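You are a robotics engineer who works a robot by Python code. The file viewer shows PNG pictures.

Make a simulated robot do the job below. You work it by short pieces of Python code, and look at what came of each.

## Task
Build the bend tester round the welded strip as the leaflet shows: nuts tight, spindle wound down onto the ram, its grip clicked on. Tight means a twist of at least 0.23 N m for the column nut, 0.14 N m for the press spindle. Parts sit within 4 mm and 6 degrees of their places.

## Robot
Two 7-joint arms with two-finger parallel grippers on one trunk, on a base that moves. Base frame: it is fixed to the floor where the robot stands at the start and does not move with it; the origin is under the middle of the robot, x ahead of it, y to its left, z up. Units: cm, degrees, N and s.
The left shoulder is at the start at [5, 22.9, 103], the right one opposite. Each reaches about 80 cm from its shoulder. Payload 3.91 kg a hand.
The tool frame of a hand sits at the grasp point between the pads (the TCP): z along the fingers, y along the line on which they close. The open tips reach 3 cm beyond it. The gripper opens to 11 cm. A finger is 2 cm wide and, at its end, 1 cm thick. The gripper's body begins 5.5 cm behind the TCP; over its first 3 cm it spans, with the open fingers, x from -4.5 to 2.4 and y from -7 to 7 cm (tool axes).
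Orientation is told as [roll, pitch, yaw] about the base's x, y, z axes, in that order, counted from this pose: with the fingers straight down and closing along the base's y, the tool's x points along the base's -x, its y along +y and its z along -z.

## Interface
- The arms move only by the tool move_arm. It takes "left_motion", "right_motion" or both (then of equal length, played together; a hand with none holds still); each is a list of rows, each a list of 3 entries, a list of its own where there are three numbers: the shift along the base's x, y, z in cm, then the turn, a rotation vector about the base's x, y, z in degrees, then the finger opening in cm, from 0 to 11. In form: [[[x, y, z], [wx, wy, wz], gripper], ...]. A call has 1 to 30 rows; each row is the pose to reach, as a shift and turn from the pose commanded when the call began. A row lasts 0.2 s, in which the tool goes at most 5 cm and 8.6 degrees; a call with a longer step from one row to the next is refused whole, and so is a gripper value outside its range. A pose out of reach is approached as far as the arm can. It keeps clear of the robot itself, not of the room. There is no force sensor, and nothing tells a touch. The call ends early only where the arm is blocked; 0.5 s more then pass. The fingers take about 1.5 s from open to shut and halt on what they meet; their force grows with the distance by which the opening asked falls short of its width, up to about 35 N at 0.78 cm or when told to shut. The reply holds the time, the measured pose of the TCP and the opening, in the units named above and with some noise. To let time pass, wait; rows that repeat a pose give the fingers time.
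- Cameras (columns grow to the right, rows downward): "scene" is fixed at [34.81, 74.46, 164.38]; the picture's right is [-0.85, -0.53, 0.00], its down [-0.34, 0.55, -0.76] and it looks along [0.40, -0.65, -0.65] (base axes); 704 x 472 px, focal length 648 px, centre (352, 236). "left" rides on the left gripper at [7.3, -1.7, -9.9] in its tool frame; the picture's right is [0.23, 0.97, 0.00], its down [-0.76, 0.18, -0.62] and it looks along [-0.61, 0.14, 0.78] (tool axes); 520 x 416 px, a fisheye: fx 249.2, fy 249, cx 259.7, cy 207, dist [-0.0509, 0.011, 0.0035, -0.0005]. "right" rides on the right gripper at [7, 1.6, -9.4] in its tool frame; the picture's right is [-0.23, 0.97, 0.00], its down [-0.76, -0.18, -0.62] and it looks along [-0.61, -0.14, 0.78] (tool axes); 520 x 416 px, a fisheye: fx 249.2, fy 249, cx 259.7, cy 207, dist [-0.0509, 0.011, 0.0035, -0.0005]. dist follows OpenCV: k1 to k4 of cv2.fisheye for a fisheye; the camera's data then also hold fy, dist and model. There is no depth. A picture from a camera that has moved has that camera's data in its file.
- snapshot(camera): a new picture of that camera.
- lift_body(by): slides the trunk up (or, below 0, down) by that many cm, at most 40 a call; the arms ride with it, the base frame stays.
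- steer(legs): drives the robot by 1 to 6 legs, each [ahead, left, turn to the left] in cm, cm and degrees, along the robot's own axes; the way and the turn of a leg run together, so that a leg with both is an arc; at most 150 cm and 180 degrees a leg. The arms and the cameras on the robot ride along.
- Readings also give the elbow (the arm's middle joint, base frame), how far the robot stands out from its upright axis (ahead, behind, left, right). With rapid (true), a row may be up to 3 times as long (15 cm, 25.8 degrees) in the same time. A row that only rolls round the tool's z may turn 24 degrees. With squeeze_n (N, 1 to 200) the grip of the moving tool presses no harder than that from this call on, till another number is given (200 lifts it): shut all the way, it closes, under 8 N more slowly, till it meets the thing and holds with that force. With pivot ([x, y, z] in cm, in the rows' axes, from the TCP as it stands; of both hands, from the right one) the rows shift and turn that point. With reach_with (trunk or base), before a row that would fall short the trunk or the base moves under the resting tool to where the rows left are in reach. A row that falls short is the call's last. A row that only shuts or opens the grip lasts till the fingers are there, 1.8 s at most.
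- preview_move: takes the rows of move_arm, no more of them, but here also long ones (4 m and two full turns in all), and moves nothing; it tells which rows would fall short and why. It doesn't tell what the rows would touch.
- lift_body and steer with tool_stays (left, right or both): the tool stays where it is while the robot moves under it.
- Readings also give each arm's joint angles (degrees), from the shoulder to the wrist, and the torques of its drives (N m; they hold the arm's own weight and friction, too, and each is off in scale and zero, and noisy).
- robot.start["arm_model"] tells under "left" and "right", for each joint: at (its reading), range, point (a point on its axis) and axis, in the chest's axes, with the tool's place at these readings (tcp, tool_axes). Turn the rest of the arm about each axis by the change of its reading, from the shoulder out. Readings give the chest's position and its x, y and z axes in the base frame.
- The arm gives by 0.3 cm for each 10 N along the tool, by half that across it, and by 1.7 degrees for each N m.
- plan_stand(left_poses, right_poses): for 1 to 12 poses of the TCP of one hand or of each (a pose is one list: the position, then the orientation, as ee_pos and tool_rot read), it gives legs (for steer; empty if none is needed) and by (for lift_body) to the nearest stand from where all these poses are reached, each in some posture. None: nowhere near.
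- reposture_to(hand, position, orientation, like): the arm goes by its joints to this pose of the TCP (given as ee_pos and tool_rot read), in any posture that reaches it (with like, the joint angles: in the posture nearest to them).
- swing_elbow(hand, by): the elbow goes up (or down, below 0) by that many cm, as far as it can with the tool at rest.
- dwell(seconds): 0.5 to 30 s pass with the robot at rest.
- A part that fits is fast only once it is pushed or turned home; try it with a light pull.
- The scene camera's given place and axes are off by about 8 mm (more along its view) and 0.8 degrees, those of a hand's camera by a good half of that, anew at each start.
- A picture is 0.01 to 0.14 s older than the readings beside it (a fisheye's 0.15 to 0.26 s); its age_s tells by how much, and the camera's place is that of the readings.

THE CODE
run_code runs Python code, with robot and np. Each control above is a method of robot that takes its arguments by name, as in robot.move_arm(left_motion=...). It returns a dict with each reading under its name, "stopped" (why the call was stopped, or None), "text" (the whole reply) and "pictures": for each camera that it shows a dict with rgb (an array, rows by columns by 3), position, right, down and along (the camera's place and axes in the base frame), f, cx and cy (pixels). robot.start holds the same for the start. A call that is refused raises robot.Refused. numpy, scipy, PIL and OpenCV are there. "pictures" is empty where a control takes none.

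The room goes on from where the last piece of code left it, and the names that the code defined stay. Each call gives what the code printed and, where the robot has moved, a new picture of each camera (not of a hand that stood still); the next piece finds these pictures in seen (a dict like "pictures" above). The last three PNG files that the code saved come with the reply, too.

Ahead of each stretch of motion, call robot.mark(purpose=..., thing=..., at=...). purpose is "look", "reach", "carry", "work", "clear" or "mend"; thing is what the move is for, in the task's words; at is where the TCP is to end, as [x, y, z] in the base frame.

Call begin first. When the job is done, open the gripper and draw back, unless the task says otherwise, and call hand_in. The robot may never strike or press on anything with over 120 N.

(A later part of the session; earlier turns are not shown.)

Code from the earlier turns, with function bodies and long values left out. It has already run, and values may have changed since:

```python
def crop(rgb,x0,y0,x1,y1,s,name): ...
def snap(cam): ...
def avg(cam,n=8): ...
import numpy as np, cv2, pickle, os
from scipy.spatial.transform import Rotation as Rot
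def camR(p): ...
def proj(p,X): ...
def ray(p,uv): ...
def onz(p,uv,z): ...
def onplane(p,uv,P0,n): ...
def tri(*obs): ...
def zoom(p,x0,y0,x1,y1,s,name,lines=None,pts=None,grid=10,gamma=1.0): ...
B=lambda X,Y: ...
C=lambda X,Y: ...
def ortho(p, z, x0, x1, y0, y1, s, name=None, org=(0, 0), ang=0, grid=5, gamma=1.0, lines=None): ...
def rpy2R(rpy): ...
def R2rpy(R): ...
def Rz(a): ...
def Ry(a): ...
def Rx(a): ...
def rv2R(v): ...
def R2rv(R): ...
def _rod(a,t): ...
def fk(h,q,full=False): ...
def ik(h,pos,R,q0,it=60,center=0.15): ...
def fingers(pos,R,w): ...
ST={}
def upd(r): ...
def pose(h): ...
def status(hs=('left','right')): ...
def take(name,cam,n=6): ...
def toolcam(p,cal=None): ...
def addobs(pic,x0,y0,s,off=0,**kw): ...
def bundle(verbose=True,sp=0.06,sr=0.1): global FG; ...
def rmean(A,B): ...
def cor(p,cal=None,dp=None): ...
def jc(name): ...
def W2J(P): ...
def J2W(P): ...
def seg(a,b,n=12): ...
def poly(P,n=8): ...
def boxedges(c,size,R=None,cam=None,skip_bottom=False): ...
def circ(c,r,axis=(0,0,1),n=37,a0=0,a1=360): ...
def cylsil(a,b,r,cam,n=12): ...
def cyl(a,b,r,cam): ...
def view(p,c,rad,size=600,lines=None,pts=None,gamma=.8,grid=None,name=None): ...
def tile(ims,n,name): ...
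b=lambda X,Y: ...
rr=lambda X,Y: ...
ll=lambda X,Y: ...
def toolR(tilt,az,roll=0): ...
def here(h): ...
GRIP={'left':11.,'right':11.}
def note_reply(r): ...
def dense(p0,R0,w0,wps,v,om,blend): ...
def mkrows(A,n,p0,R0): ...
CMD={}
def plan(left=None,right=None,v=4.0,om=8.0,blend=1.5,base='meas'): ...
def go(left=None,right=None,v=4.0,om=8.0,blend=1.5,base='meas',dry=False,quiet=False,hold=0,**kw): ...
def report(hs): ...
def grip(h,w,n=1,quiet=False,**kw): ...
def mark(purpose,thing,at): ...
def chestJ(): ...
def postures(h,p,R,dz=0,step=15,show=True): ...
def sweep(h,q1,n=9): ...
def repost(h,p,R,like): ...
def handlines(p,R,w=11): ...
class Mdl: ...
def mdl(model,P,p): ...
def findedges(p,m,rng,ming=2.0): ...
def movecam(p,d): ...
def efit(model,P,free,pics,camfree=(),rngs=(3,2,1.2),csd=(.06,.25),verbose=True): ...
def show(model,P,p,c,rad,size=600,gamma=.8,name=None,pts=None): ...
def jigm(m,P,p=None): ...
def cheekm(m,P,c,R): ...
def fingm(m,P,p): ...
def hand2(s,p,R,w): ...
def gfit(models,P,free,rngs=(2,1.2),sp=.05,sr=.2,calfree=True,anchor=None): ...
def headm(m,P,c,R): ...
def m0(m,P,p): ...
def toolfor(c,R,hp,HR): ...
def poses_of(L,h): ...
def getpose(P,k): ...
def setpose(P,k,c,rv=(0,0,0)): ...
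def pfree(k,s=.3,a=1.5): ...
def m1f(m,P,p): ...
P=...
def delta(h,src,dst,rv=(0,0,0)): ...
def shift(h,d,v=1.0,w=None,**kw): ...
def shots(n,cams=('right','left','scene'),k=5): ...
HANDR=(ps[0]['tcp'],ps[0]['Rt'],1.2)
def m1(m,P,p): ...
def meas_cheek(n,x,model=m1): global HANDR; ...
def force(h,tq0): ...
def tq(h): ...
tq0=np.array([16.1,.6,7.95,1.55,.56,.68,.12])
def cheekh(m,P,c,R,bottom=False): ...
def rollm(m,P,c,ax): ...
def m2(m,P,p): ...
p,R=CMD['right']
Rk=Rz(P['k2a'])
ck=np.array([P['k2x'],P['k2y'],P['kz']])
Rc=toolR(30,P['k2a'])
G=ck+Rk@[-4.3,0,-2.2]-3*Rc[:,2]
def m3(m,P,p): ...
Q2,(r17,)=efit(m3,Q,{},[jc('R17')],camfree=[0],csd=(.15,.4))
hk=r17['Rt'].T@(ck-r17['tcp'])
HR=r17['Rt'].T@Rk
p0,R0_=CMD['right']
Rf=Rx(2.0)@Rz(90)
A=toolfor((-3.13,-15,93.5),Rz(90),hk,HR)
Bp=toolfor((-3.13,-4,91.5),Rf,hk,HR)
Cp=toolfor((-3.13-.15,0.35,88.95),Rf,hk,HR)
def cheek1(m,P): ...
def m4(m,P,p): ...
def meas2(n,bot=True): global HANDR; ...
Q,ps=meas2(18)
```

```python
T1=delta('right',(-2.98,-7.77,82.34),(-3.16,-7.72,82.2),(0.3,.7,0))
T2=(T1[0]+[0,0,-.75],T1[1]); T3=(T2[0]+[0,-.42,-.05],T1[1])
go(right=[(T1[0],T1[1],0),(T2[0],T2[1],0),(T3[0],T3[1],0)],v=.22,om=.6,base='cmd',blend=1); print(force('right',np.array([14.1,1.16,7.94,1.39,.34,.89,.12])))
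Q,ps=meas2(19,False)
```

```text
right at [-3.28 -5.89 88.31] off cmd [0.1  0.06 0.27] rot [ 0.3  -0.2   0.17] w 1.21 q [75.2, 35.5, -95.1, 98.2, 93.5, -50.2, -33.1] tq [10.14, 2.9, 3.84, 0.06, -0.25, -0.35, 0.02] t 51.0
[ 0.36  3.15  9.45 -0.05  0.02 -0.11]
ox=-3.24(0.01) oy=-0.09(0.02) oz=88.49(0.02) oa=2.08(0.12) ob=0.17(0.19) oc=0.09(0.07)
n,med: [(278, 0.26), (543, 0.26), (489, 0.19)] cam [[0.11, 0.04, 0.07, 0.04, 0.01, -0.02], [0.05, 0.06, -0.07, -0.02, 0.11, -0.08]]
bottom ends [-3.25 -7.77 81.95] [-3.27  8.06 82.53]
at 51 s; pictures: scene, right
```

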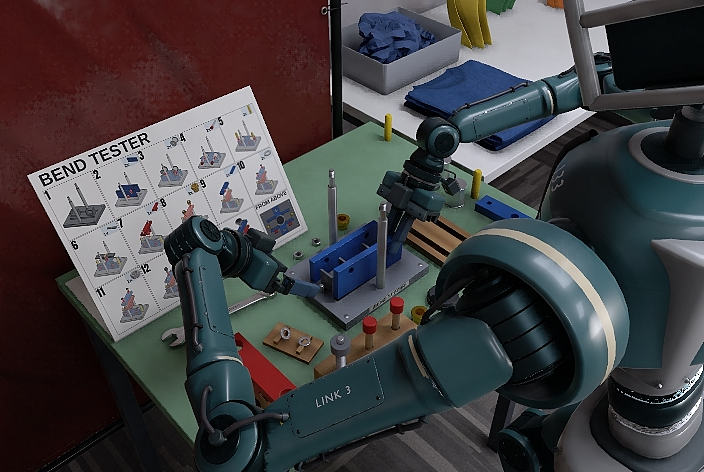

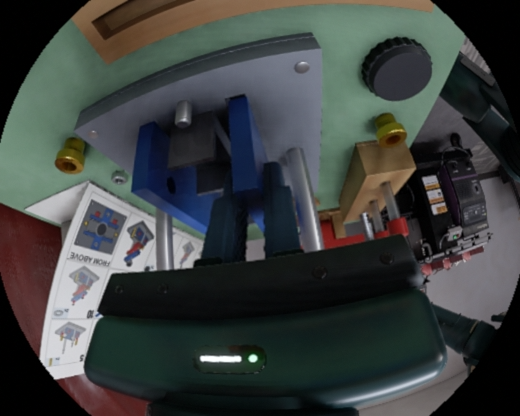

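```python
shift('right',(0.22,0.1,.1),v=.12,blend=1); tq0=np.array([14.1,1.16,7.94,1.39,.34,.89,.12]); print(force('right',tq0))
Q,ps=meas2(20,False)
```

```text
right at [-3.09 -5.97 88.57] off cmd [ 0.08 -0.11  0.43] rot [0.   0.23 0.03] w 1.21 q [75.2, 35.2, -95.0, 97.7, 94.0, -50.7, -33.3] tq [11.77, 1.8, 5.02, -0.66, -0.4, 0.15, -0.09] t 51.9
[-4.38 -0.08  8.72  0.2  -0.38 -0.48]
ox=-3.16(0.01) oy=-0.12(0.02) oz=88.46(0.02) oa=1.93(0.12) ob=0.52(0.19) oc=-0.08(0.07)
n,med: [(268, 0.25), (564, 0.24), (490, 0.18)] cam [[-0.02, -0.05, -0.08, 0.1, -0.05, 0.01], [0.05, 0.06, -0.09, -0.05, 0.06, -0.08]]
bottom ends [-3.23 -7.82 81.94] [-3.21  8.01 82.47]
at 52 s; pictures: scene
```

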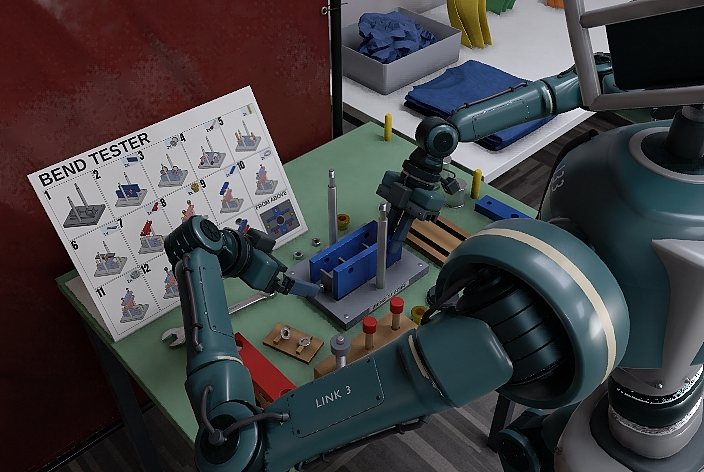

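```python
shift('right',(0.1,0.0,.2),v=.12,blend=1); print(force('right',tq0))
Q,ps=meas2(21,False)
```

```text
right at [-3.06 -5.98 88.  ] off cmd [ 0.   -0.13 -0.34] rot [0.1  0.14 0.08] w 1.21 q [74.8, 35.2, -95.0, 97.3, 93.9, -50.4, -33.8] tq [15.0, 1.87, 8.29, 0.66, 0.0, 0.68, 0.05] t 52.6
[-1.71  1.26 -1.17  0.29 -0.06 -0.13]
ox=-3.01(0.01) oy=-0.22(0.02) oz=88.07(0.02) oa=1.96(0.12) ob=0.60(0.19) oc=0.05(0.07)
n,med: [(283, 0.28), (501, 0.24), (495, 0.2)] cam [[0.11, -0.05, -0.04, 0.04, 0.09, 0.0], [0.08, 0.05, -0.13, -0.01, 0.16, -0.13]]
bottom ends [-3.07 -7.92 81.55] [-3.08  7.91 82.1 ]
at 53 s; pictures: scene, right
```

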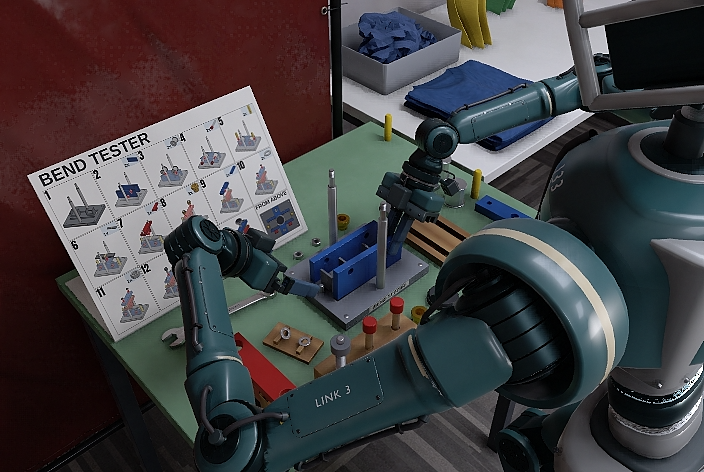

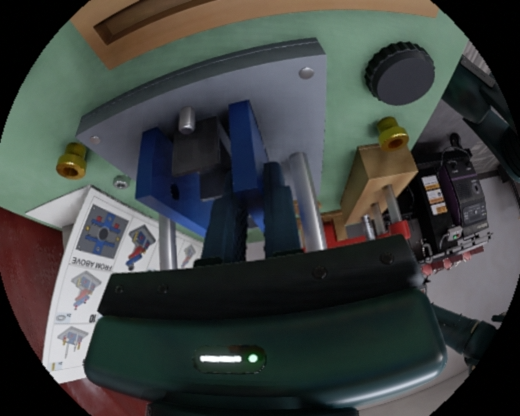

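```python
T1=delta('right',(-3.07,-7.92,81.55),(-3.12,-7.97,81.3),(-2.1,-.4,0))
go(right=[(T1[0],T1[1],0),(T1[0]+[0,.08,-1.4],T1[1],0,.4)],v=.25,om=.7,base='cmd',blend=1); print(force('right',tq0))
Q,ps=meas2(22,False)
```

```text
right at [-3.16 -5.79 86.97] off cmd [ 0.01 -0.21  0.36] rot [ 0.2  -0.14 -0.03] w 1.21 q [74.6, 33.8, -96.2, 96.6, 91.1, -50.5, -31.9] tq [10.44, 0.76, 4.96, -0.52, -0.4, 0.51, 0.01] t 54.5
[-4.57 -3.41 11.29  0.25 -0.23 -0.26]
ox=-3.08(0.01) oy=-0.01(0.03) oz=86.79(0.02) oa=-0.03(0.13) ob=-0.11(0.25) oc=-0.08(0.07)
n,med: [(285, 0.26), (515, 0.28), (529, 0.21)] cam [[-0.02, 0.02, -0.01, 0.23, -0.0, 0.01], [0.04, 0.04, -0.07, -0.09, 0.13, -0.09]]
bottom ends [-3.08 -7.93 80.54] [-3.06  7.91 80.53]
at 55 s; pictures: scene, right
```

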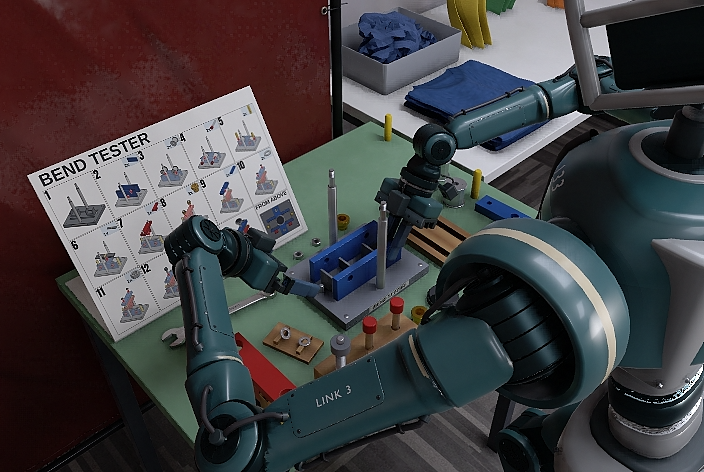

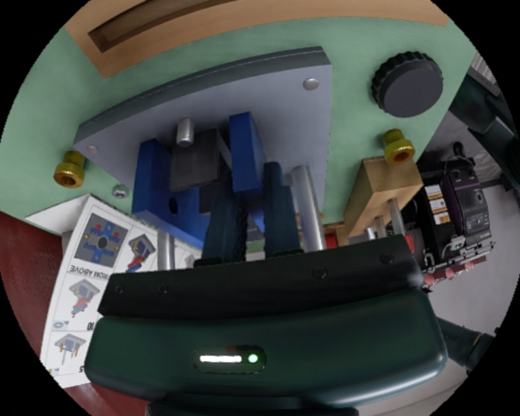

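```python
tc=toolcam('R0')
for uv in [(110,275),(402,233),(97,318),(425,290),(85,365),(447,360)]:
    print(uv,onplane(tc,uv,[2.4,0,0],[1,0,0]),onplane(tc,uv,[0,0,-5.5],[0,0,1]))
def hl(p,R):
    L=boxedges((0,0,-8),(4.8,12,5))+boxedges((-3.45,0,-9),(2.1,5,4))+[circ((0,0,-12),4),circ((0,0,-14),4)]+boxedges((7.6,1.7,-10.2),(2.6,2.6,2.6),Ry(-38))
    return [l@R.T+p for l in L]
ims=[]
for s,r in(('S2','R2'),('S22','R22'),('S16','R16'),('S2','L2')):
    h=jc(r); c=h['tcp']-8*h['Rt'][:,2]; ims.append(view(jc(s),c,13,450,gamma=.5)); ims.append(view(jc(s),c,13,450,gamma=.5,lines=hl(h['tcp'],h['Rt'])))
tile(ims,4,'a.png')
```

```text
(110, 275) [ 2.4  -5.28 -5.73] [ 2.12 -5.64 -5.5 ]
(402, 233) [ 2.4   5.42 -5.64] [ 2.23  5.52 -5.5 ]
(97, 318) [ 2.4  -5.08 -7.74] [ -2.42 -11.14  -5.5 ]
(425, 290) [ 2.4   5.31 -7.8 ] [-2.67  8.09 -5.5 ]
(85, 365) [ 2.4  -4.96 -9.65] [-28.9  -43.64  -5.5 ]
(447, 360) [ 2.4   5.25 -9.89] [-45.79  31.14  -5.5 ]
view origin 394 14 scale 2.812
view origin 394 14 scale 2.812
view origin 335 127 scale 3.041
view origin 335 127 scale 3.041
view origin 435 116 scale 3.000
view origin 435 116 scale 3.000
view origin 109 109 scale 2.296
view origin 109 109 scale 2.296
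at 55 s; pictures: a.png
```

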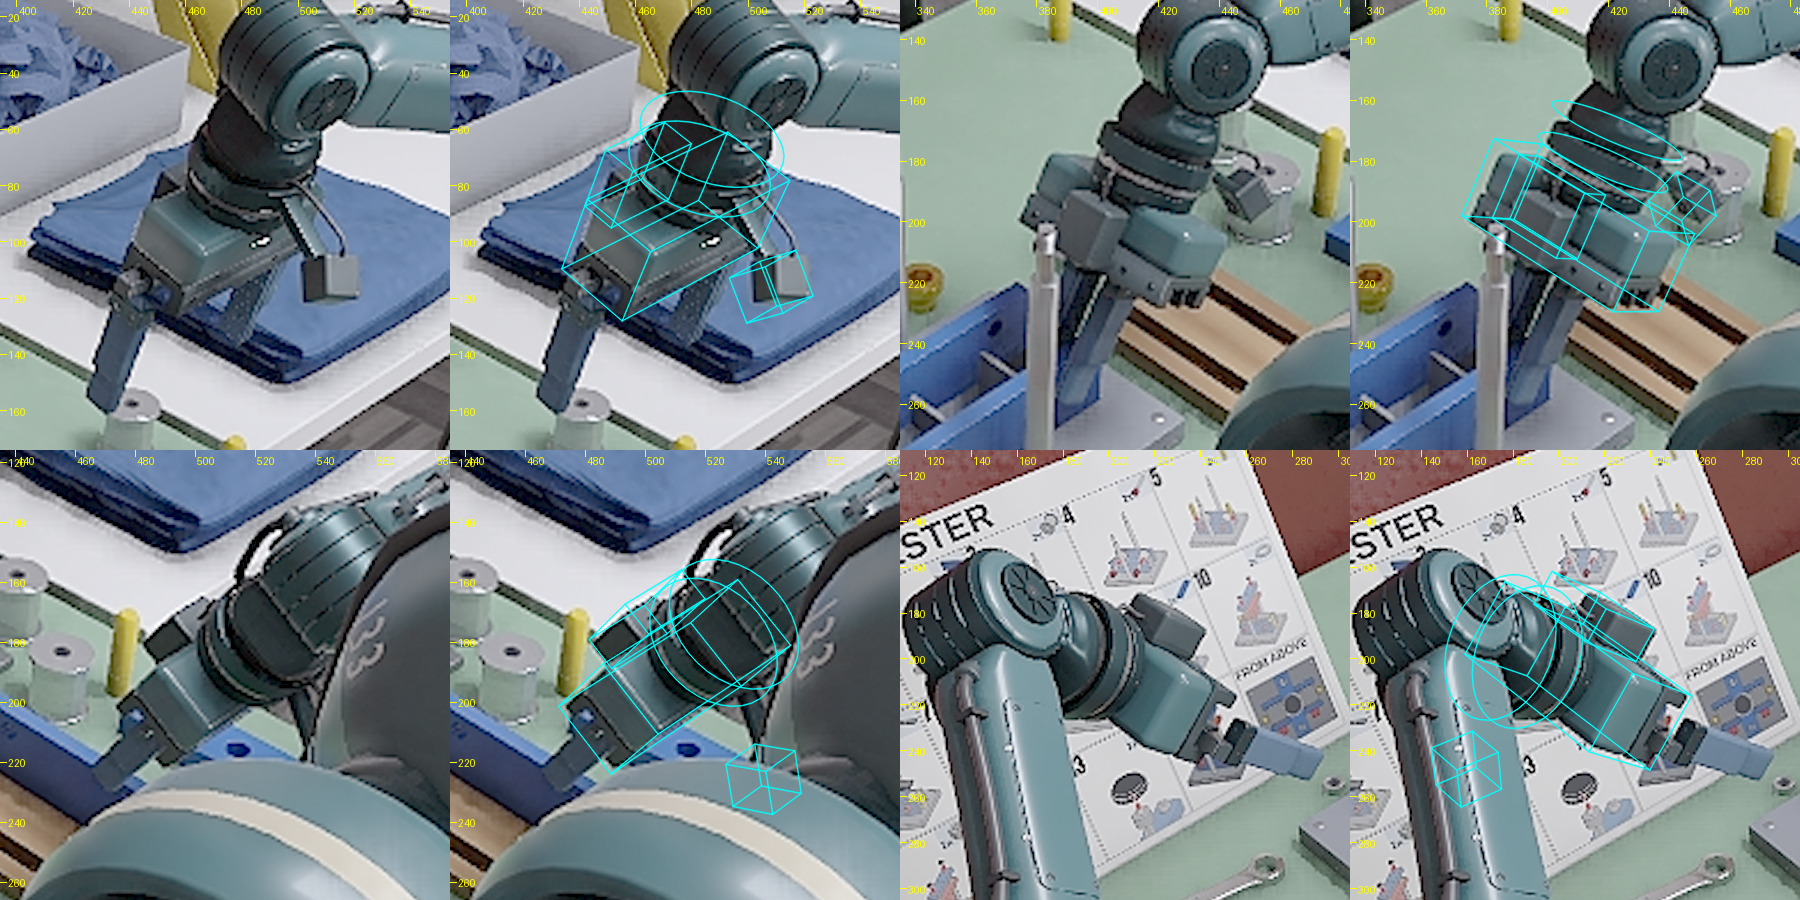

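```python
s0,r1,r2,r3,l2=[jc(k) for k in('S0','R1','R2','R3','L2')]
print('white corner',tri((r2,(135,137.5)),(s0,b(1122,385)),(r1,rr(150,632)),(r3,(10+322/3.2,632/3.2))))
print('stopN top',tri((r2,(90+226/4,577/4)),(s0,b(1090,357)),(r3,(10+372/3.2,720/3.2)),(l2,(110+620/5,800/5))))
print('stopF top',tri((s0,b(642,80)),(r1,rr(341,1045)),(l2,(110+1050/5,905/5))))
print('stop foot',onz(s0,b(1073,482),80.3),onz(s0,b(638,197),80.3))
for uv in [(737,500),(755,570),(405,590),(432,648)]: print('strip',onz(r2,(90+uv[0]/4,uv[1]/4),80.85))
for uv in [(1030,893),(1205,770),(685,660)]: print('rack',onz(s0,b(*uv),81.5))
for uv in [(822,693),(950,795),(1355,490)]: print('block',onz(s0,(150+uv[0]/5-.4,230+uv[1]/5-.4),84.3))
print(onz(s0,(150+950/5-.4,230+880/5-.4),80.3))
print('leaflet',[onz(s0,(20+X/5-.4,80+Y/5-.4),80.4) for X,Y in[(1440,745),(480,1310)]],tri((s0,(20+1150/5-.4,80+27/5-.4)),(r2,(90+0,0))) if 0 else '')
for y,uv in((-1.5,(1150,27)),(40.2,(35,477))): print(onplane(s0,(20+uv[0]/5-.4,80+uv[1]/5-.4),[0,y,0],[0,1,0]))
lib12=r'''
def boxpts(c,size,R=np.eye(3),d=.35):
    g=[np.linspace(-s/2,s/2,max(2,int(s/d)+1)) for s in size]; X=np.stack(np.meshgrid(*g,indexing='ij'),-1).reshape(-1,3)
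    return X[(np.abs(np.abs(X)-np.array(size)/2)<1e-6).any(1)]@R.T+c
def handpts(h,w):
    D={}
    D['finger']=np.vstack([boxpts((0,s*(w/2+.5),1.5),(2,1,3),d=.2) for s in(-1,1)]+[boxpts((0,s*(w/2+.8),-2.75),(2,1.6,5.5)) for s in(-1,1)])
    D['body']=np.vstack([boxpts((0,0,-8),(4.7,10.9,5)),boxpts((-3.4,0,-9),(2.2,3.8,4.2))]+[boxpts((0,s*(w/2+.75),-5.5),(2.6,1.5,2)) for s in(-1,1)])
    D['wrist']=np.vstack([circ((0,0,z),3.7) for z in np.arange(-10.5,-16,-.5)]+[circ((0,0,-19+5*np.sin(a)),5*np.cos(a)) for a in np.linspace(-1.5,1.,12)])
    cy=1.9 if h=='right' else -1.9
    D['cam']=np.vstack([boxpts((8.3,cy,-11.1),(3,3,3.4),Ry(-38))]+[boxpts(q,(1.4,1.4,1.4)) for q in np.linspace([3.5,cy/2,-13.5],[8,cy,-12],6)])
    return D
def sdf(o,X):
    if o[0]=='b':
        q=np.abs((X-o[1])@o[3])-np.asarray(o[2])/2
    else:
        a=np.asarray(o[1],float); z=np.asarray(o[2],float)-a; H=np.linalg.norm(z); z=z/H; t=(X-a)@z; q=np.c_[np.linalg.norm(X-a-t[:,None]*z,axis=1)-o[3],np.abs(t-H/2)-H/2]
    return np.linalg.norm(np.maximum(q,0),axis=1)+np.minimum(q.max(1),0)
def OB(c,size,a=0): return ('b',np.array(c,float),size,Rz(a) if np.isscalar(a) else a)
def OC(x,y,z0,z1,r): return ('c',(x,y,z0),(x,y,z1),r)
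def clear(h,p,R,w,skip=(),held=None,lim=1.5):
    D=handpts(h,w); out=[]
    if held is not None: D['held']=held
    for part,X in D.items():
        X=X@R.T+p
        for n,o in OBST.items():
            if any(n.startswith(s) for s in skip): continue
            d=sdf(o,X).min()
            if d<lim: out.append((round(float(d),2),part,n))
    return sorted(out)
def checkpath(h,wps,skip=(),held=None,lim=1.0,v=4.,om=8.,blend=1.5,start=None):
    p0,R0=start[:2] if start else CMD[h]; A=dense(p0,R0,start[2] if start else GRIP[h],wps,v,om,blend); best={}
    for i in list(range(0,len(A),6))+[len(A)-1]:
        for d,part,n in clear(h,A[i,:3],Rot.from_quat(A[i,3:7]).as_matrix(),max(A[i,7],HW.get(h,0)),skip,held,lim):
            if d<best.get((part,n),(9,))[0]: best[(part,n)]=(d,round(i/len(A),2))
    print('clearances',sorted([(v_[0],k[0],k[1],v_[1]) for k,v_ in best.items()]))
HW={}
'''
open('/workdir/lib12.py','w').write(lib12); exec(lib12)
```

```text
white corner (array([  2.33, -41.06,  80.41]), [3.4, 2.5, 1.4, 0.5])
stopN top (array([  0.37, -34.84,  86.56]), [0.7, 0.4, 0.5, 0.5])
stopF top (array([ 28.74, -37.47,  86.43]), [0.5, 0.3, 0.2])
stop foot [  0.15 -34.56  80.3 ] [ 28.46 -37.08  80.3 ]
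strip [  7.07 -16.84  80.85]
strip [ 10.93 -16.81  80.85]
strip [  7.45 -31.5   80.85]
strip [ 11.07 -31.75  80.85]
rack [-15.13 -12.88  81.5 ]
rack [-15.43 -22.8   81.5 ]
rack [  2.39 -13.16  81.5 ]
block [-13.41  21.43  84.3 ]
block [-18.82  21.1   84.3 ]
block [-19.01   3.65  84.3 ]
[-18.92  21.27  80.3 ]
leaflet [array([16.05, -1.88, 80.4 ]), array([15.63, 40.  , 80.4 ])] 
[ 30.27  -1.5  106.59]
[ 29.98  40.2  106.79]
at 55 s; pictures: none, as the robot has not moved
```

```python
OBST={'table':OB((8.7,0,78.3),(59.4,81.2,4)),'white':OB((52,-71,79),(99,60,4)),'base':OB((0,0,81.1),(17,21,1.6)),
'colN':OC(-6.2,0,82,97.9,.8),'colF':OC(6.2,0,82,97.9,.8),'studN':OC(-6.2,0,97,101,.5),'studF':OC(6.2,0,97,101,.5),
'cheekN':OB((-3.08,0,84.3),(1.2,16,5)),'cheekF':OB((3.07,0,84.3),(1.2,16,5)),
'rack':OB((-6.4,-18,80.9),(18,10,1.2),-1.4),'head':OB((-10.6,-33.54,81.07),(16.3,4,1.55),2.6),'strip':OB((9.1,-24.2,80.6),(3.8,15,.6)),
'rollA':OC(2.25,-30.36,80.3,84.6,2.3),'rollB':OC(10.59,-35.28,80.3,84.6,2.3),'stopN':OC(.3,-34.75,80.3,86.7,.75),'stopF':OC(28.7,-37.35,80.3,86.6,.75),
'bushB':OC(12.1,-7.6,80.3,82.4,1.45),'bushF':OC(-15.35,-.25,80.3,82.4,1.45),'cap':OC(-14.7,-7.1,80.3,81.3,3),
'block':OB((-16.1,12.4,82.3),(5.6,18,4)),'pin1':OC(-15.85,6.3,84,90,1.05),'pin2':OC(-15.85,12.25,84,90,1.05),'spindle':OC(-15.95,18.15,84,90.9,1.5),
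'ram':OB((-10,28.55,83.8),(17,5,7)),'wstand':OB((-4.7,18.4,81),(9,5,1.6),17),'nutR':OC(11.9,-.55,80.3,81,.75),'nutL':OC(11.4,4.45,80.3,81,.75),
'leaflet':OB((22.9,19.2,93.5),(.6,42,30),Ry(28.4)),'wrench':OB((11.5,20,80.6),(4,21,.7),-7)}
for s in(-1,1):
    for k in(-1,1): OBST['wall%d%d'%(s,k)]=OB((0,s*5.03+k*2.3,83.7),(2.92,.32,3.6))
    OBST['peg%d'%s]=OC(0,s*8.48,82,83.7,.48)
E=17
def rollpick(xy,az,e=E,dl=.5,h=82.6):
    R=toolR(90-e,az,180); tip=np.array([xy[0],xy[1],h])+R[:,2]*dl; return tip-3*R[:,2],R
def rollplace(y,phi,z,pk,xy):
    c=np.array([xy[0],xy[1],82.44]); hp=pk[1].T@(c-pk[0]); R=Rx(phi)@toolR(-E,0,180); return np.array([0,y,z])-R@hp,R
for az in(-20,-10,0): pk=rollpick((2.25,-30.36),az); print('A',az,clear('right',*pk,5.4,skip=('rollA',)))
for az in(40,50,60): pk2=rollpick((10.59,-35.28),az); print('B',az,clear('right',*pk2,5.4,skip=('roll',)))
pk=rollpick((2.25,-30.36),-12)
for y,phi in((-5,0),(-5,5),(-5,8),(-5,11),(5,-8),(5,-11)):
    pl=rollplace(y,phi,86.5,pk,(2.25,-30.36)); print(y,phi,clear('right',*pl,3.9,lim=1.0))
x=postures('right',*pk,step=30); x=postures('right',*rollpick((10.59,-35.28),50),step=30); x=postures('right',*pl,step=30)
```

```text
A -20 [(0.34, 'finger', 'stopN'), (0.74, 'body', 'table'), (0.74, 'finger', 'head'), (0.85, 'body', 'head'), (1.1, 'body', 'rack'), (1.2, 'finger', 'table')]
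A -10 [(0.21, 'finger', 'stopN'), (0.74, 'body', 'table'), (0.85, 'body', 'head'), (0.89, 'finger', 'head'), (1.2, 'finger', 'table'), (1.3, 'body', 'rack')]
A 0 [(-0.75, 'body', 'head'), (-0.58, 'finger', 'stopN'), (0.74, 'body', 'table'), (1.09, 'finger', 'head'), (1.2, 'finger', 'table'), (1.21, 'wrist', 'head')]
B 40 [(0.04, 'body', 'white'), (0.74, 'body', 'table'), (0.82, 'body', 'stopN'), (0.87, 'finger', 'strip'), (1.2, 'finger', 'table')]
B 50 [(0.04, 'body', 'white'), (1.2, 'finger', 'table'), (1.22, 'finger', 'strip')]
B 60 [(0.04, 'body', 'white'), (1.2, 'finger', 'table')]
-5 0 [(-0.48, 'body', 'colF'), (-0.4, 'body', 'studF'), (0.23, 'finger', 'wall-1-1'), (0.23, 'finger', 'wall-11')]
-5 5 [(-0.21, 'body', 'colF'), (0.01, 'finger', 'wall-1-1'), (0.07, 'body', 'studF'), (0.41, 'finger', 'wall-11')]
-5 8 [(-0.07, 'finger', 'wall-1-1'), (0.32, 'body', 'colF'), (0.51, 'finger', 'wall-11'), (0.62, 'body', 'studF')]
-5 11 [(-0.13, 'finger', 'wall-1-1'), (0.62, 'finger', 'wall-11'), (0.8, 'body', 'colF'), (0.96, 'finger', 'cheekF')]
5 -8 [(-0.07, 'finger', 'wall11'), (0.32, 'body', 'colF'), (0.51, 'finger', 'wall1-1'), (0.62, 'body', 'studF')]
5 -11 [(-0.13, 'finger', 'wall11'), (0.62, 'finger', 'wall1-1'), (0.8, 'body', 'colF'), (0.96, 'finger', 'cheekF')]
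right 0 [ -13    0    1  110  -24  -26 -155] margin 17 elbow [-48. -26.  87.] err 0.0
right 0 [-13   0   1 110 156  26  25] margin 8 elbow [-48. -26.  87.] err 0.0
right 30 [ -10   24  -17  110  -40  -40 -116] margin 34 elbow [-46. -37.  89.] err 0.0
right 30 [-10  24 -17 110 140  40  64] margin 24 elbow [-46. -37.  89.] err 0.0
right 60 [  5  44 -44 110 -40 -57 -91] margin 34 elbow [-39. -46.  95.] err 0.0
right 60 [  5  44 -44 110 140  57  89] margin 24 elbow [-39. -46.  95.] err 0.0
right 90 [ 39  55 -88 110 -33 -72 -69] margin 34 elbow [-30. -50. 103.] err 0.0
right 90 [ 39  55 -88 110 147  72 111] margin 17 elbow [-30. -50. 103.] err 0.0
right 120 [  75   46 -134  110  -21  -83  -46] margin 13 elbow [-21. -47. 111.] err 0.0
right 120 [  75   46 -134  110  159   83  134] margin 5 elbow [-21. -47. 111.] err 0.0
right -30 [ 36   6  54  56  47 -94  82] margin 21 elbow [-24. -30.  94.] err 0.0
right -30 [  36    6   54   56 -133   94  -98] margin 21 elbow [-24. -30.  94.] err 0.0
right 0 [ 27  16  29  56  73 -82  89] margin 33 elbow [-28. -35.  92.] err 0.0
right 0 [  27   16   29   56 -107   82  -91] margin 33 elbow [-28. -35.  92.] err 0.0
right 30 [ 23  29   3  56 100 -68  90] margin 47 elbow [-30. -41.  94.] err 0.0
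right 30 [ 23  29   3  56 -80  68 -90] margin 47 elbow [-30. -41.  94.] err 0.0
right 60 [ 26  43 -25  56 129 -55  84] margin 34 elbow [-31. -46.  98.] err 0.0
right 60 [ 26  43 -25  56 -51  55 -96] margin 53 elbow [-31. -46.  98.] err 0.0
right 90 [  40   53  -62   56  -14   47 -112] margin 53 elbow [-29. -49. 103.] err 0.0
right 120 [  63   54 -108   56 -155  -48   49] margin 8 elbow [-25. -49. 108.] err 0.0
right 120 [  63   54 -108   56   25   48 -131] margin 39 elbow [-25. -49. 108.] err 0.0
right out of reach 61.26483657318292
at 55 s; pictures: none, as the robot has not moved
```

```python
print('white corner',tri((r2,(90+178/4,585/4)),(s0,b(1122,385)),(r1,rr(150,652)),(r3,(10+322/3.2,632/3.2))))
def rollplace(y,phi,z,pk,xy):
    c=np.array([xy[0],xy[1],82.44]); hp=pk[1].T@(c-pk[0]); R=Rx(phi)@toolR(E,0,0); return np.array([0,y,z])-R@hp,R
XA=(2.25,-30.36)
pk=rollpick(XA,-15); print(clear('right',*pk,4.8,skip=('rollA',)))
for y,phi in((-5,8),(-5,10),(5,-8),(5,-10)):
    pl=rollplace(y,phi,86.6,pk,XA); print(y,phi,clear('right',*pl,3.9,lim=1.0))
x=postures('right',*pl,step=30)
p,R=CMD['right']; p=p+[0,0,.4]
wr=[(p-2*R[:,2],R,1.75,1.5),(p-7*R[:,2],R,2.5),((-3,-22,97),toolR(-15,-40,180),4.),(pk[0]-4*pk[1][:,2]+[0,0,4],toolR(62,-15,180),4.9),(pk[0]-4*pk[1][:,2]+[0,0,.3],pk[1],4.9,2.5)]
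print([np.linalg.norm(R2rv(a[1]@b_[1].T)).round() for a,b_ in zip(wr[1:],wr[:-1])], np.linalg.norm(R2rv(wr[1][1]@wr[3][1].T)))
wr=[wr[0],wr[1],wr[3],wr[4]]
checkpath('right',wr,skip=('cheekN',),start=(p,R,1.75),lim=2)
```

```text
white corner (array([  3.66, -42.23,  79.72]), [1.3, 0.7, 0.3, 0.9])
[(0.6, 'finger', 'stopN'), (0.74, 'body', 'table'), (0.84, 'finger', 'head'), (0.85, 'body', 'head'), (1.19, 'body', 'rack'), (1.2, 'finger', 'table')]
-5 8 [(-0.02, 'finger', 'wall-1-1'), (0.32, 'body', 'colN'), (0.61, 'finger', 'wall-11'), (0.62, 'body', 'studN')]
-5 10 [(-0.1, 'finger', 'wall-1-1'), (0.65, 'body', 'colN'), (0.68, 'finger', 'wall-11'), (0.95, 'body', 'studN')]
5 -8 [(-0.02, 'finger', 'wall11'), (0.32, 'body', 'colN'), (0.61, 'finger', 'wall1-1'), (0.62, 'body', 'studN')]
5 -10 [(-0.1, 'finger', 'wall11'), (0.65, 'body', 'colN'), (0.68, 'finger', 'wall1-1'), (0.95, 'body', 'studN')]
right 30 [  46  -14  -55   74   10 -109   53] margin 5 elbow [-21. -16.  98.] err 0.0
right 60 [  62   -7  -76   74   39 -102   71] margin 13 elbow [-16. -20. 104.] err 0.0
right 60 [  62   -7  -76   74 -141  102 -109] margin 13 elbow [-16. -20. 104.] err 0.0
right 90 [ 80  -6 -99  74  64 -88  82] margin 17 elbow [-13. -20. 112.] err 0.0
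right 90 [  80   -6  -99   74 -116   88  -98] margin 17 elbow [-13. -20. 112.] err 0.0
right 120 [  97  -12 -120   74   87  -70   87] margin 11 elbow [-13. -17. 120.] err 0.0
right 120 [  97  -12 -120   74  -93   70  -93] margin 11 elbow [-13. -17. 120.] err 0.0
[np.float64(0.0), np.float64(52.0), np.float64(80.0), np.float64(11.0)] 113.05240901124385
clearances [(0.32, 'finger', 'wall-11', 0.0), (1.14, 'finger', 'wall-1-1', 0.0), (1.17, 'finger', 'head', 0.99), (1.64, 'finger', 'rollA', 0.99), (1.9, 'finger', 'stopN', 0.92)]
at 55 s; pictures: none, as the robot has not moved
```

```python
mark('clear','second blue cheek',(-3,-9,93))
shift('right',(0,0,.35),v=.5,blend=1,quiet=True)
grip('right',1.75,quiet=True)
D,n=plan(right=wr,base='cmd'); r=robot.preview_move(right_motion=mkrows(D['right'][0],min(n,30),*D['right'][1:])); print(n,r['text'])
if 'every row' in r['text']:
    mark('reach','first roller',pk[0]); go(right=wr,base='cmd'); ps=shots(23)
```

```text
20 every row is in reach
right at [ -3.76 -28.9   84.78] off cmd [-0.   -0.15 -0.02] rot [-0.38 -0.21  0.25] w 4.82 q [66.7, 49.5, -125.1, 117.1, -24.3, -90.5, -53.5] tq [9.7, 2.07, 4.45, 1.91, -0.72, -0.48, 0.05] t 60.5
at 60 s; pictures: scene, right
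```

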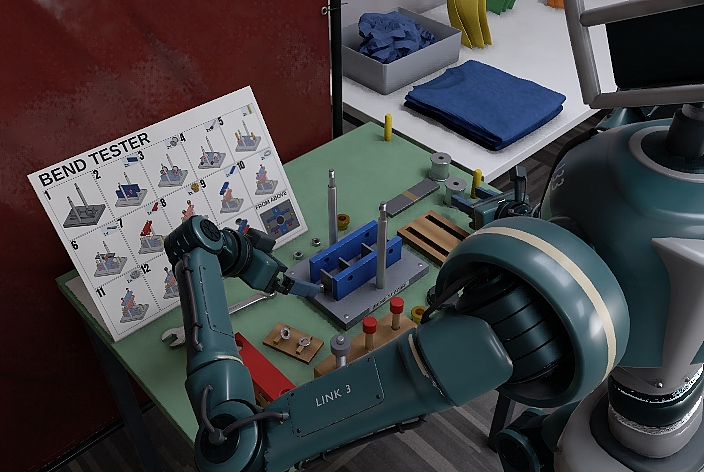

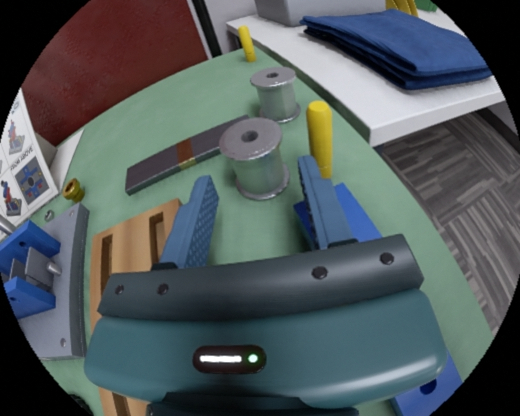

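```python
P.update(s1x=.3,s1y=-34.75,s2x=28.7,s2y=-37.35,sr=.72,sz=86.7,px=9.1,py=-24.2,pa=90.5,pl=15,pw=3.7,pz=80.9,tz=80.3)
def stripm(m,P,c,R): m.box(c-R[:,2]*(P['pz']-P['tz'])/2,(P['pl'],P['pw'],P['pz']-P['tz']),R)
def rollm(m,P,c,ax):
    ax=np.asarray(ax,float); L=P['rl']/2
    m.cyl(c-ax*(L-P['rt']),c+ax*(L-P['rt']),P['rb'],cb=False)
    for s in(-1,1):
        m.cyl(c+s*ax*(L-P['rt']),c+s*ax*L,P['rf'],sil=False,ca=True); m.line(circ(c+s*ax*(L+.005),P['rh'],ax,13))
def m5(m,P,p):
    for k in'AB': rollm(m,P,np.array([P['r%sx'%k],P['r%sy'%k],P['rz']-P['rl']/2]),(0,0,1))
    for k in'12': m.cyl((P['s%sx'%k],P['s%sy'%k],80.3),(P['s%sx'%k],P['s%sy'%k],P['sz']-.4),P['sr'],cb=False)
    stripm(m,P,np.array([P['px'],P['py'],P['pz']]),Rz(P['pa'])); headm(m,P,np.array([P['hx'],P['hy'],P['hz']]),Rz(P['ha'])); jigm(m,P)
    if p['cam']=='scene' or p['st']['clock']<20:
        for k in'12': m.box((P['k%sx'%k],P['k%sy'%k],83.5),(16,1.3,6.4),Rz(-1.4),False)
    else:
        for x in(-3.08,3.07): cheekh(m,P,np.array([x,0,86.79]),Rz(90))
P['rl']=4.3
pics=[jc(k) for k in('R23','S0','R1','R2','R3','R4')]
Q,ps=efit(m5,P,{**{k:.2 for k in 'rl rb rf rh rAx rAy rBx rBy rz s1x s1y s2x s2y sr px py pl pw pz'.split()},'pa':1,'rt':.05},pics,camfree=[0],csd=(.12,.4),rngs=(3,2,1.2,1))
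print(ps[0]['tcp']-CMD['right'][0],R2rv(ps[0]['Rt']@CMD['right'][1].T))
tile([show(m5,Q,ps[0],(4,-31,83),8,750),view(ps[0],(4,-31,83),8,750)],2,'a.png')
```

```text
rl=4.51(0.02) rb=1.88(0.01) rf=2.26(0.01) rh=0.61(0.01) rAx=2.23(0.02) rAy=-30.33(0.01) rBx=10.54(0.03) rBy=-35.25(0.02) rz=84.65(0.01) s1x=0.41(0.04) s1y=-34.89(0.03) s2x=28.81(0.08) s2y=-37.47(0.05) sr=0.83(0.01) px=9.21(0.03) py=-24.28(0.02) pl=14.96(0.05) pw=3.86(0.03) pz=80.72(0.03) pa=90.19(0.19) rt=0.17(0.02)
n,med: [(491, 0.25), (996, 0.23), (923, 0.3), (860, 0.19), (715, 0.22), (376, 0.19)] cam [[0.03, 0.12, -0.11, 0.13, 0.11, -0.16]]
[ 0.05 -0.09 -0.15] [-0.33 -0.06  0.14]
view origin 155 36 scale 3.750
view origin 155 36 scale 3.750
at 60 s; pictures: a.png
```

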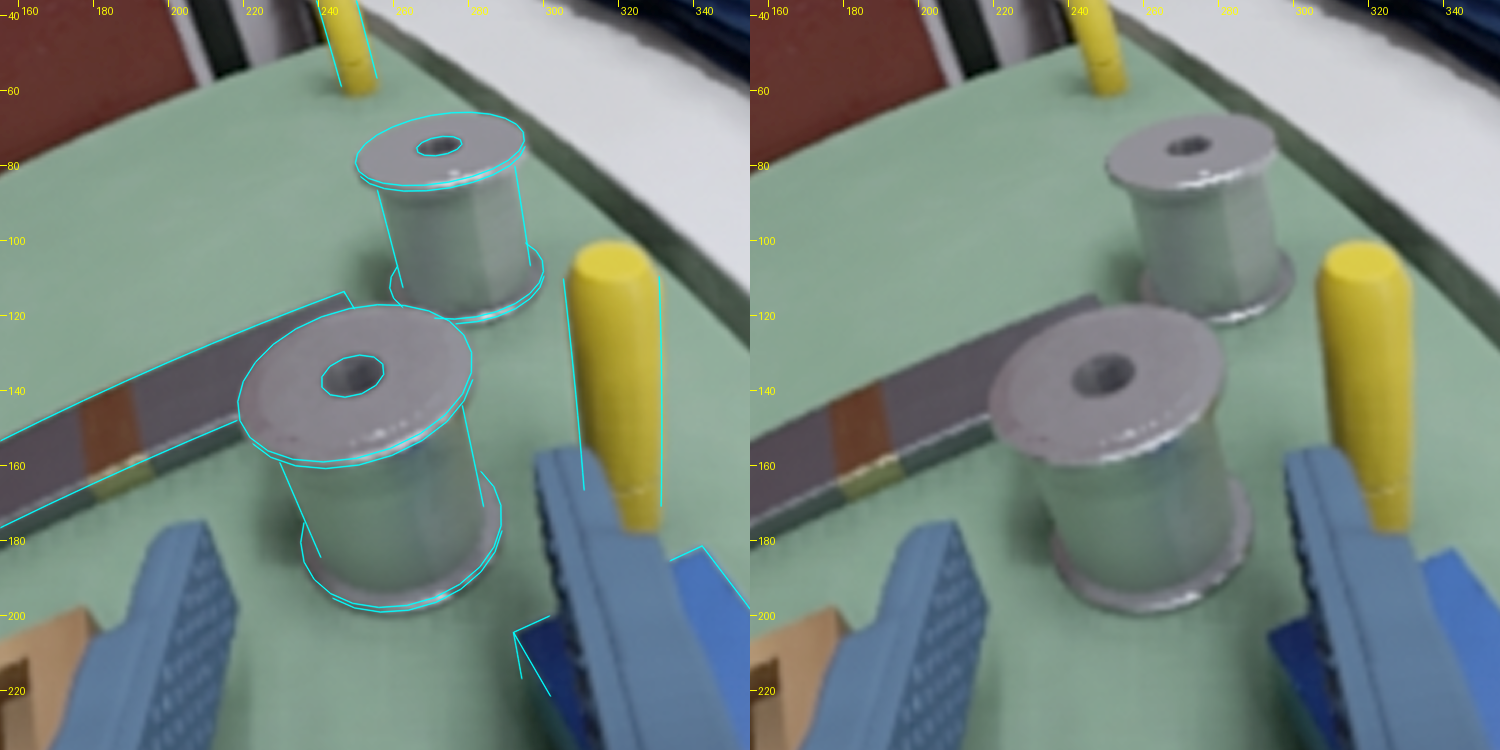

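```python
P.update({k:Q[k] for k in 'rl rb rf rh rAx rAy rBx rBy rz s1x s1y s2x s2y px py pl pw pz pa'.split()}); P.update(rt=.3,sr=.8,tz=80.17)
XA=(P['rAx'],P['rAy']); pk=rollpick(XA,-15,dl=.55,h=82.5)
go(right=[(pk[0]-[.05,-.09,-.15],Rx(.3)@pk[1],4.7)],v=1.4,base='cmd')
grip('right',0)
take('R24','right')
Q,(r24,)=efit(m5,P,{},[jc('R24')],camfree=[0],csd=(.12,.4)); print(r24['tcp']-pk[0],R2rv(r24['Rt']@pk[1].T))
show(m5,Q,r24,(2,-30,83),5,600,name='a.png')
```

```text
right at [  0.06 -29.64  83.37] off cmd [ 0.14 -0.01  0.  ] rot [-0.44  0.04  0.42] w 4.68 q [67.0, 47.9, -123.2, 109.3, -22.3, -83.7, -52.1] tq [10.63, 3.1, 4.53, 1.18, -0.79, -0.46, 0.08] t 61.8
right at [  0.05 -29.75  83.43] off cmd [ 0.14 -0.12  0.06] rot [-0.44  0.04  0.22] w 3.76 q [67.0, 48.0, -123.2, 109.3, -22.4, -83.7, -52.1] tq [9.97, 2.51, 4.55, 1.56, -0.83, -0.63, 0.1] t 62.8

n,med: [(307, 0.24)] cam [[0.01, 0.07, -0.09, 0.07, 0.15, -0.1]]
[-0.01  0.01  0.07] [-0.11  0.13  0.16]
view origin 166 99 scale 3.571
at 63 s; pictures: scene, right, a.png
```

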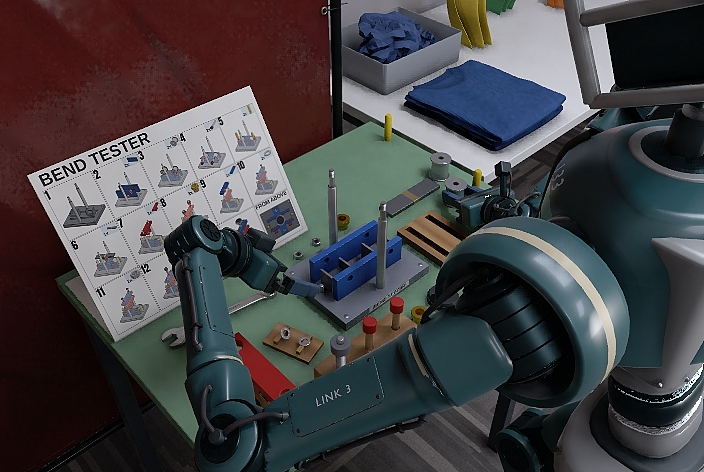

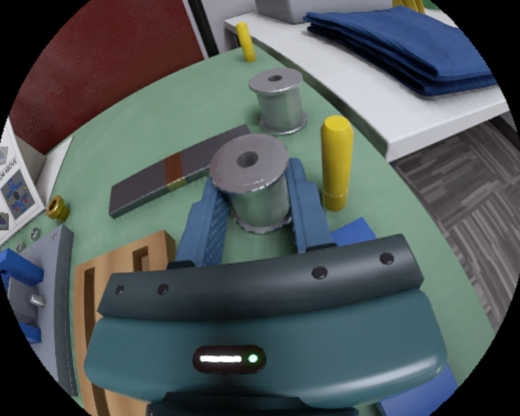

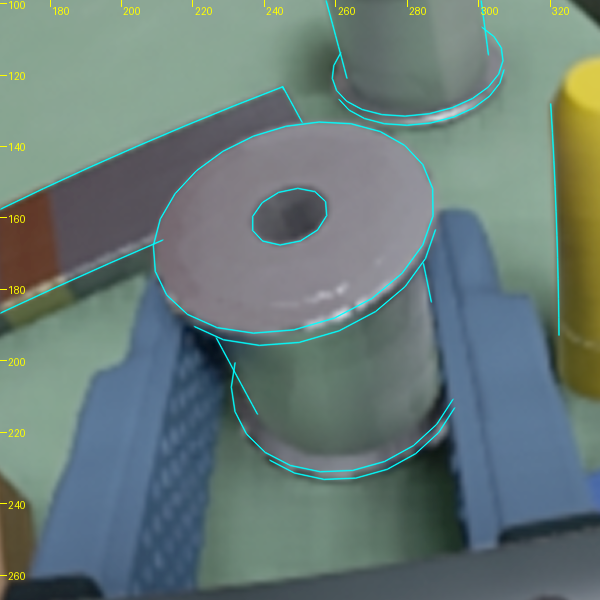

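```python
cA=np.array([XA[0],XA[1],P['rz']-P['rl']/2]); hp=r24['Rt'].T@(cA-r24['tcp']); hax=r24['Rt'].T@[0,0,1.]; print(hp,hax)
def rollpose(c,phi):
    R=Rx(phi)@toolR(E,0,0); return np.asarray(c,float)-R@hp,R
held=np.vstack([circ(hp+hax*t,2.3,hax) for t in(-2.25,-1,0,1,2.25)])
del OBST['rollA']; HW['right']=3.8
p0,R0_=CMD['right']; H=rollpose((0,-5.02,89.6),9)
wr=[(p0+[0,0,3.5],R0_,0,2.5),(p0+[0,1.5,8],toolR(55,-15,170),0),((0,-21,95),toolR(12,80,0),0),(H[0]+[0,-4,1.5],H[1],0),(H[0],H[1],0,1.5)]
checkpath('right',wr,held=held,lim=1.5)
D,n=plan(right=wr,base='cmd'); r=robot.preview_move(right_motion=mkrows(D['right'][0],min(n,30),*D['right'][1:])); print(n,r['text'])
```

```text
[-0.16  0.01  2.51] [ 0.96  0.   -0.29]
clearances [(-0.09, 'held', 'table', 0.0), (0.54, 'held', 'cheekF', 1.0), (0.55, 'held', 'cheekN', 1.0), (0.71, 'body', 'colN', 1.0), (0.78, 'body', 'table', 0.0), (0.81, 'body', 'studN', 1.0), (0.86, 'body', 'head', 0.0), (0.89, 'finger', 'head', 0.0), (1.19, 'finger', 'stopN', 0.0), (1.21, 'finger', 'table', 0.0), (1.26, 'body', 'rack', 0.0)]
33 every row is in reach
at 63 s; pictures: scene
```

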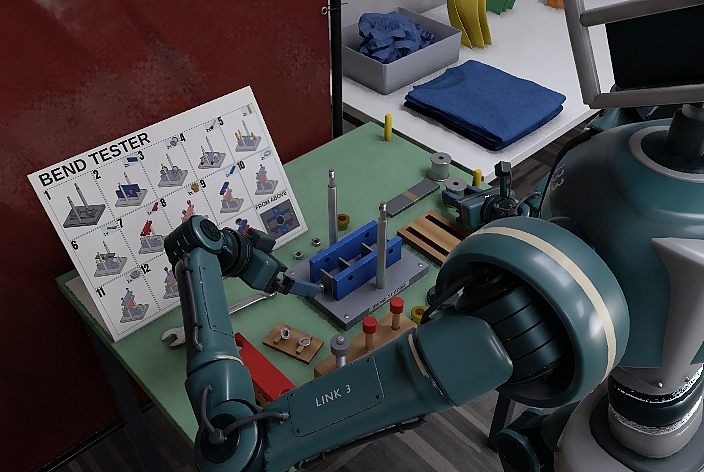

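```python
wr=[(p0+[0,0,3.5],R0_,0,3.2),(p0+[0,1.5,8],toolR(55,-15,170),0),((0,-21,95),toolR(17,80,0),0),(H[0]+[0,-4,1.5],H[1],0),(H[0],H[1],0,2.2)]
print(plan(right=wr,base='cmd',om=8.5)[1])
mark('carry','first roller',H[0]-[0,0,3])
go(right=wr,base='cmd',om=8.5)
def jig2(m,P):
    jigm(m,P)
    for x in(-3.08,3.07): cheekh(m,P,np.array([x,0,86.79]),Rz(90))
def m6(m,P,p):
    jig2(m,P); c,R=getpose(P,'o'); rollm(m,P,c,R[:,0])
    if 'rR' in P: rollm(m,P,np.array(P['rR']),(1,0,0))
    if p['cam']!='right': m.hand(*HANDR)
def meas3(n,cams=('right','left','scene')):
    global HANDR
    ps=shots(n,cams); HANDR=(ps[0]['tcp'],ps[0]['Rt'],ps[0]['w']); a=-ps[0]['Rt']@hax
    setpose(P,'o',ps[0]['tcp']+ps[0]['Rt']@hp,np.degrees(np.cross([1,0,0],a*np.sign(a[0]))))
    fr=pfree('o'); del fr['oa']
    Q,ps=efit(m6,P,fr,ps,camfree=[i for i,c in enumerate(cams) if c!='scene'],csd=(.12,.4),rngs=(4,3,2,1.2))
    print('tcp-cmd',ps[0]['tcp']-CMD['right'][0],R2rv(ps[0]['Rt']@CMD['right'][1].T),'by hand',ps[0]['tcp']+ps[0]['Rt']@hp); return Q,ps
Q,ps=meas3(25)
c=getpose(Q,'o')[0]-[0,0,2]
tile([show(m6,Q,ps[0],c,6,550,.65),show(m6,Q,ps[1],c,6,550,.65),show(m6,Q,ps[2],c,7,550,.65)],3,'a.png')
```

```text
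30
right at [-0.52 -5.62 91.91] off cmd [ 0.37 -0.22 -0.02] rot [-0.09  0.29  0.41] w 3.76 q [74.0, 26.0, -86.1, 102.5, 60.9, -77.6, 78.8] tq [14.38, -0.38, 8.13, 1.09, -0.51, 0.5, 0.04] t 69.3
ox=0.23(0.02) oy=-5.30(0.01) oz=89.56(0.02) ob=1.23(0.28) oc=-0.74(0.25)
n,med: [(366, 0.3), (603, 0.28), (595, 0.23)] cam [[-0.05, 0.01, -0.05, -0.07, 0.13, -0.14], [0.11, -0.01, -0.01, -0.01, 0.16, -0.19]]
tcp-cmd [ 0.25 -0.27  0.  ] [-0.19  0.45  0.33] by hand [ 0.23 -5.3  89.6 ]
view origin 161 74 scale 3.090
view origin 196 140 scale 6.395
view origin 337 192 scale 7.051
at 69 s; pictures: scene, right, a.png
```

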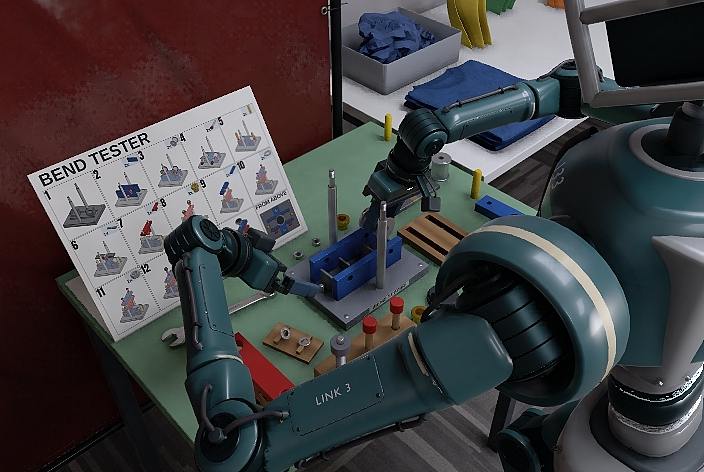

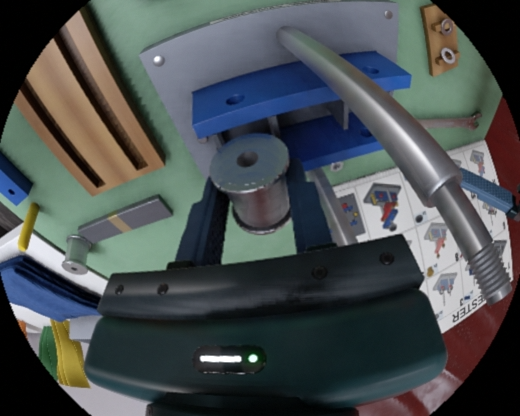

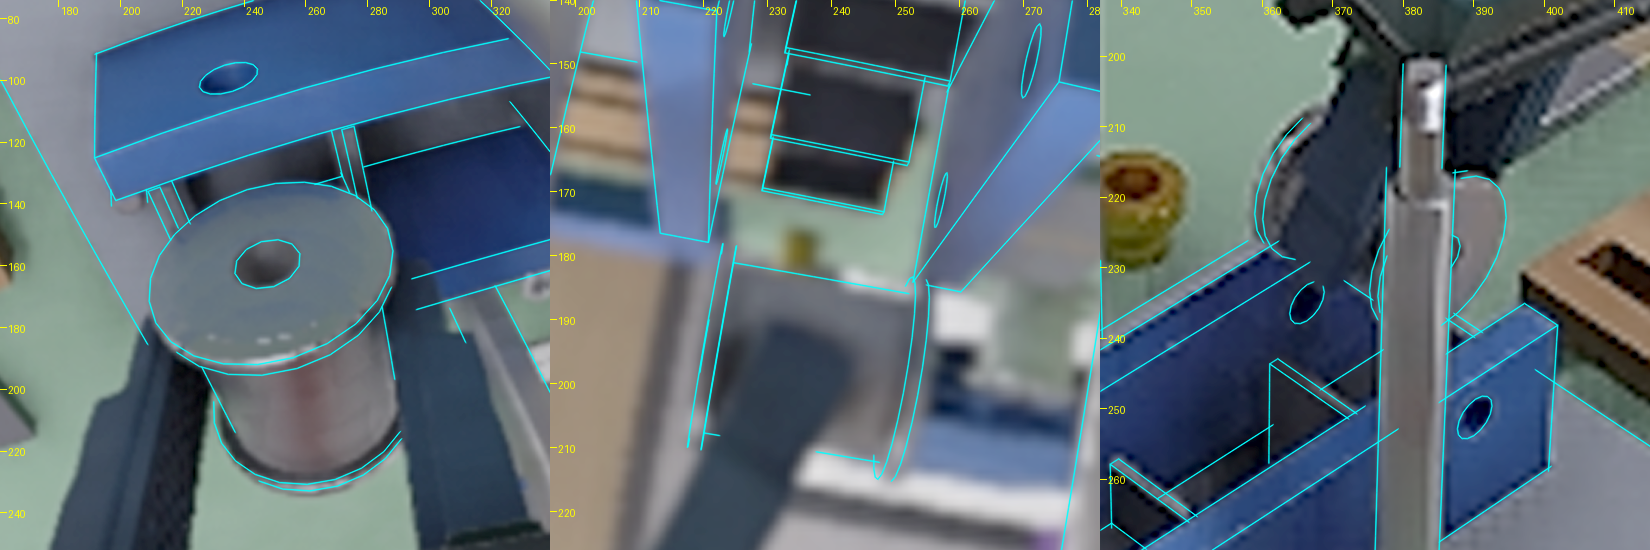

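```python
c=getpose(Q,'o')[0]; T=delta('right',c,(-.02,-5.0,89.35),(0,-.9,.5)); tq0=tq('right')
go(right=[(T[0],T[1],0,.3),(T[0]-[0,0,2.7],T[1],0,.6)],om=.8,base='cmd',blend=1); print(force('right',tq0))
Q,ps=meas3(26)
c=getpose(Q,'o')[0]
tile([show(m6,Q,ps[0],c,5,500,.65),view(ps[1],c,5,500,gamma=.6),show(m6,Q,ps[2],c,6,500,.65)],3,'a.png')
```

```text
right at [-1.02 -5.16 89.06] off cmd [ 0.16 -0.06  0.07] rot [-0.05 -0.11  0.44] w 3.76 q [71.8, 25.5, -88.9, 102.3, 56.5, -74.5, 80.3] tq [12.87, 1.13, 6.45, 1.63, -0.28, 0.11, 0.14] t 71.1
[ 4.76  4.42  2.49 -0.53  0.68  0.04]
ox=-0.07(0.02) oy=-4.91(0.01) oz=86.84(0.02) ob=-0.38(0.30) oc=-0.20(0.26)
n,med: [(267, 0.23), (526, 0.24), (532, 0.24)] cam [[-0.03, -0.14, 0.18, -0.0, 0.28, -0.22], [0.1, -0.06, 0.03, 0.23, 0.12, -0.12]]
tcp-cmd [ 0.08 -0.18  0.25] [-0.13  0.13  0.3 ] by hand [-0.18 -4.9  86.93]
view origin 176 104 scale 3.125
view origin 201 141 scale 6.944
view origin 342 202 scale 7.353
at 71 s; pictures: scene, right, a.png
```

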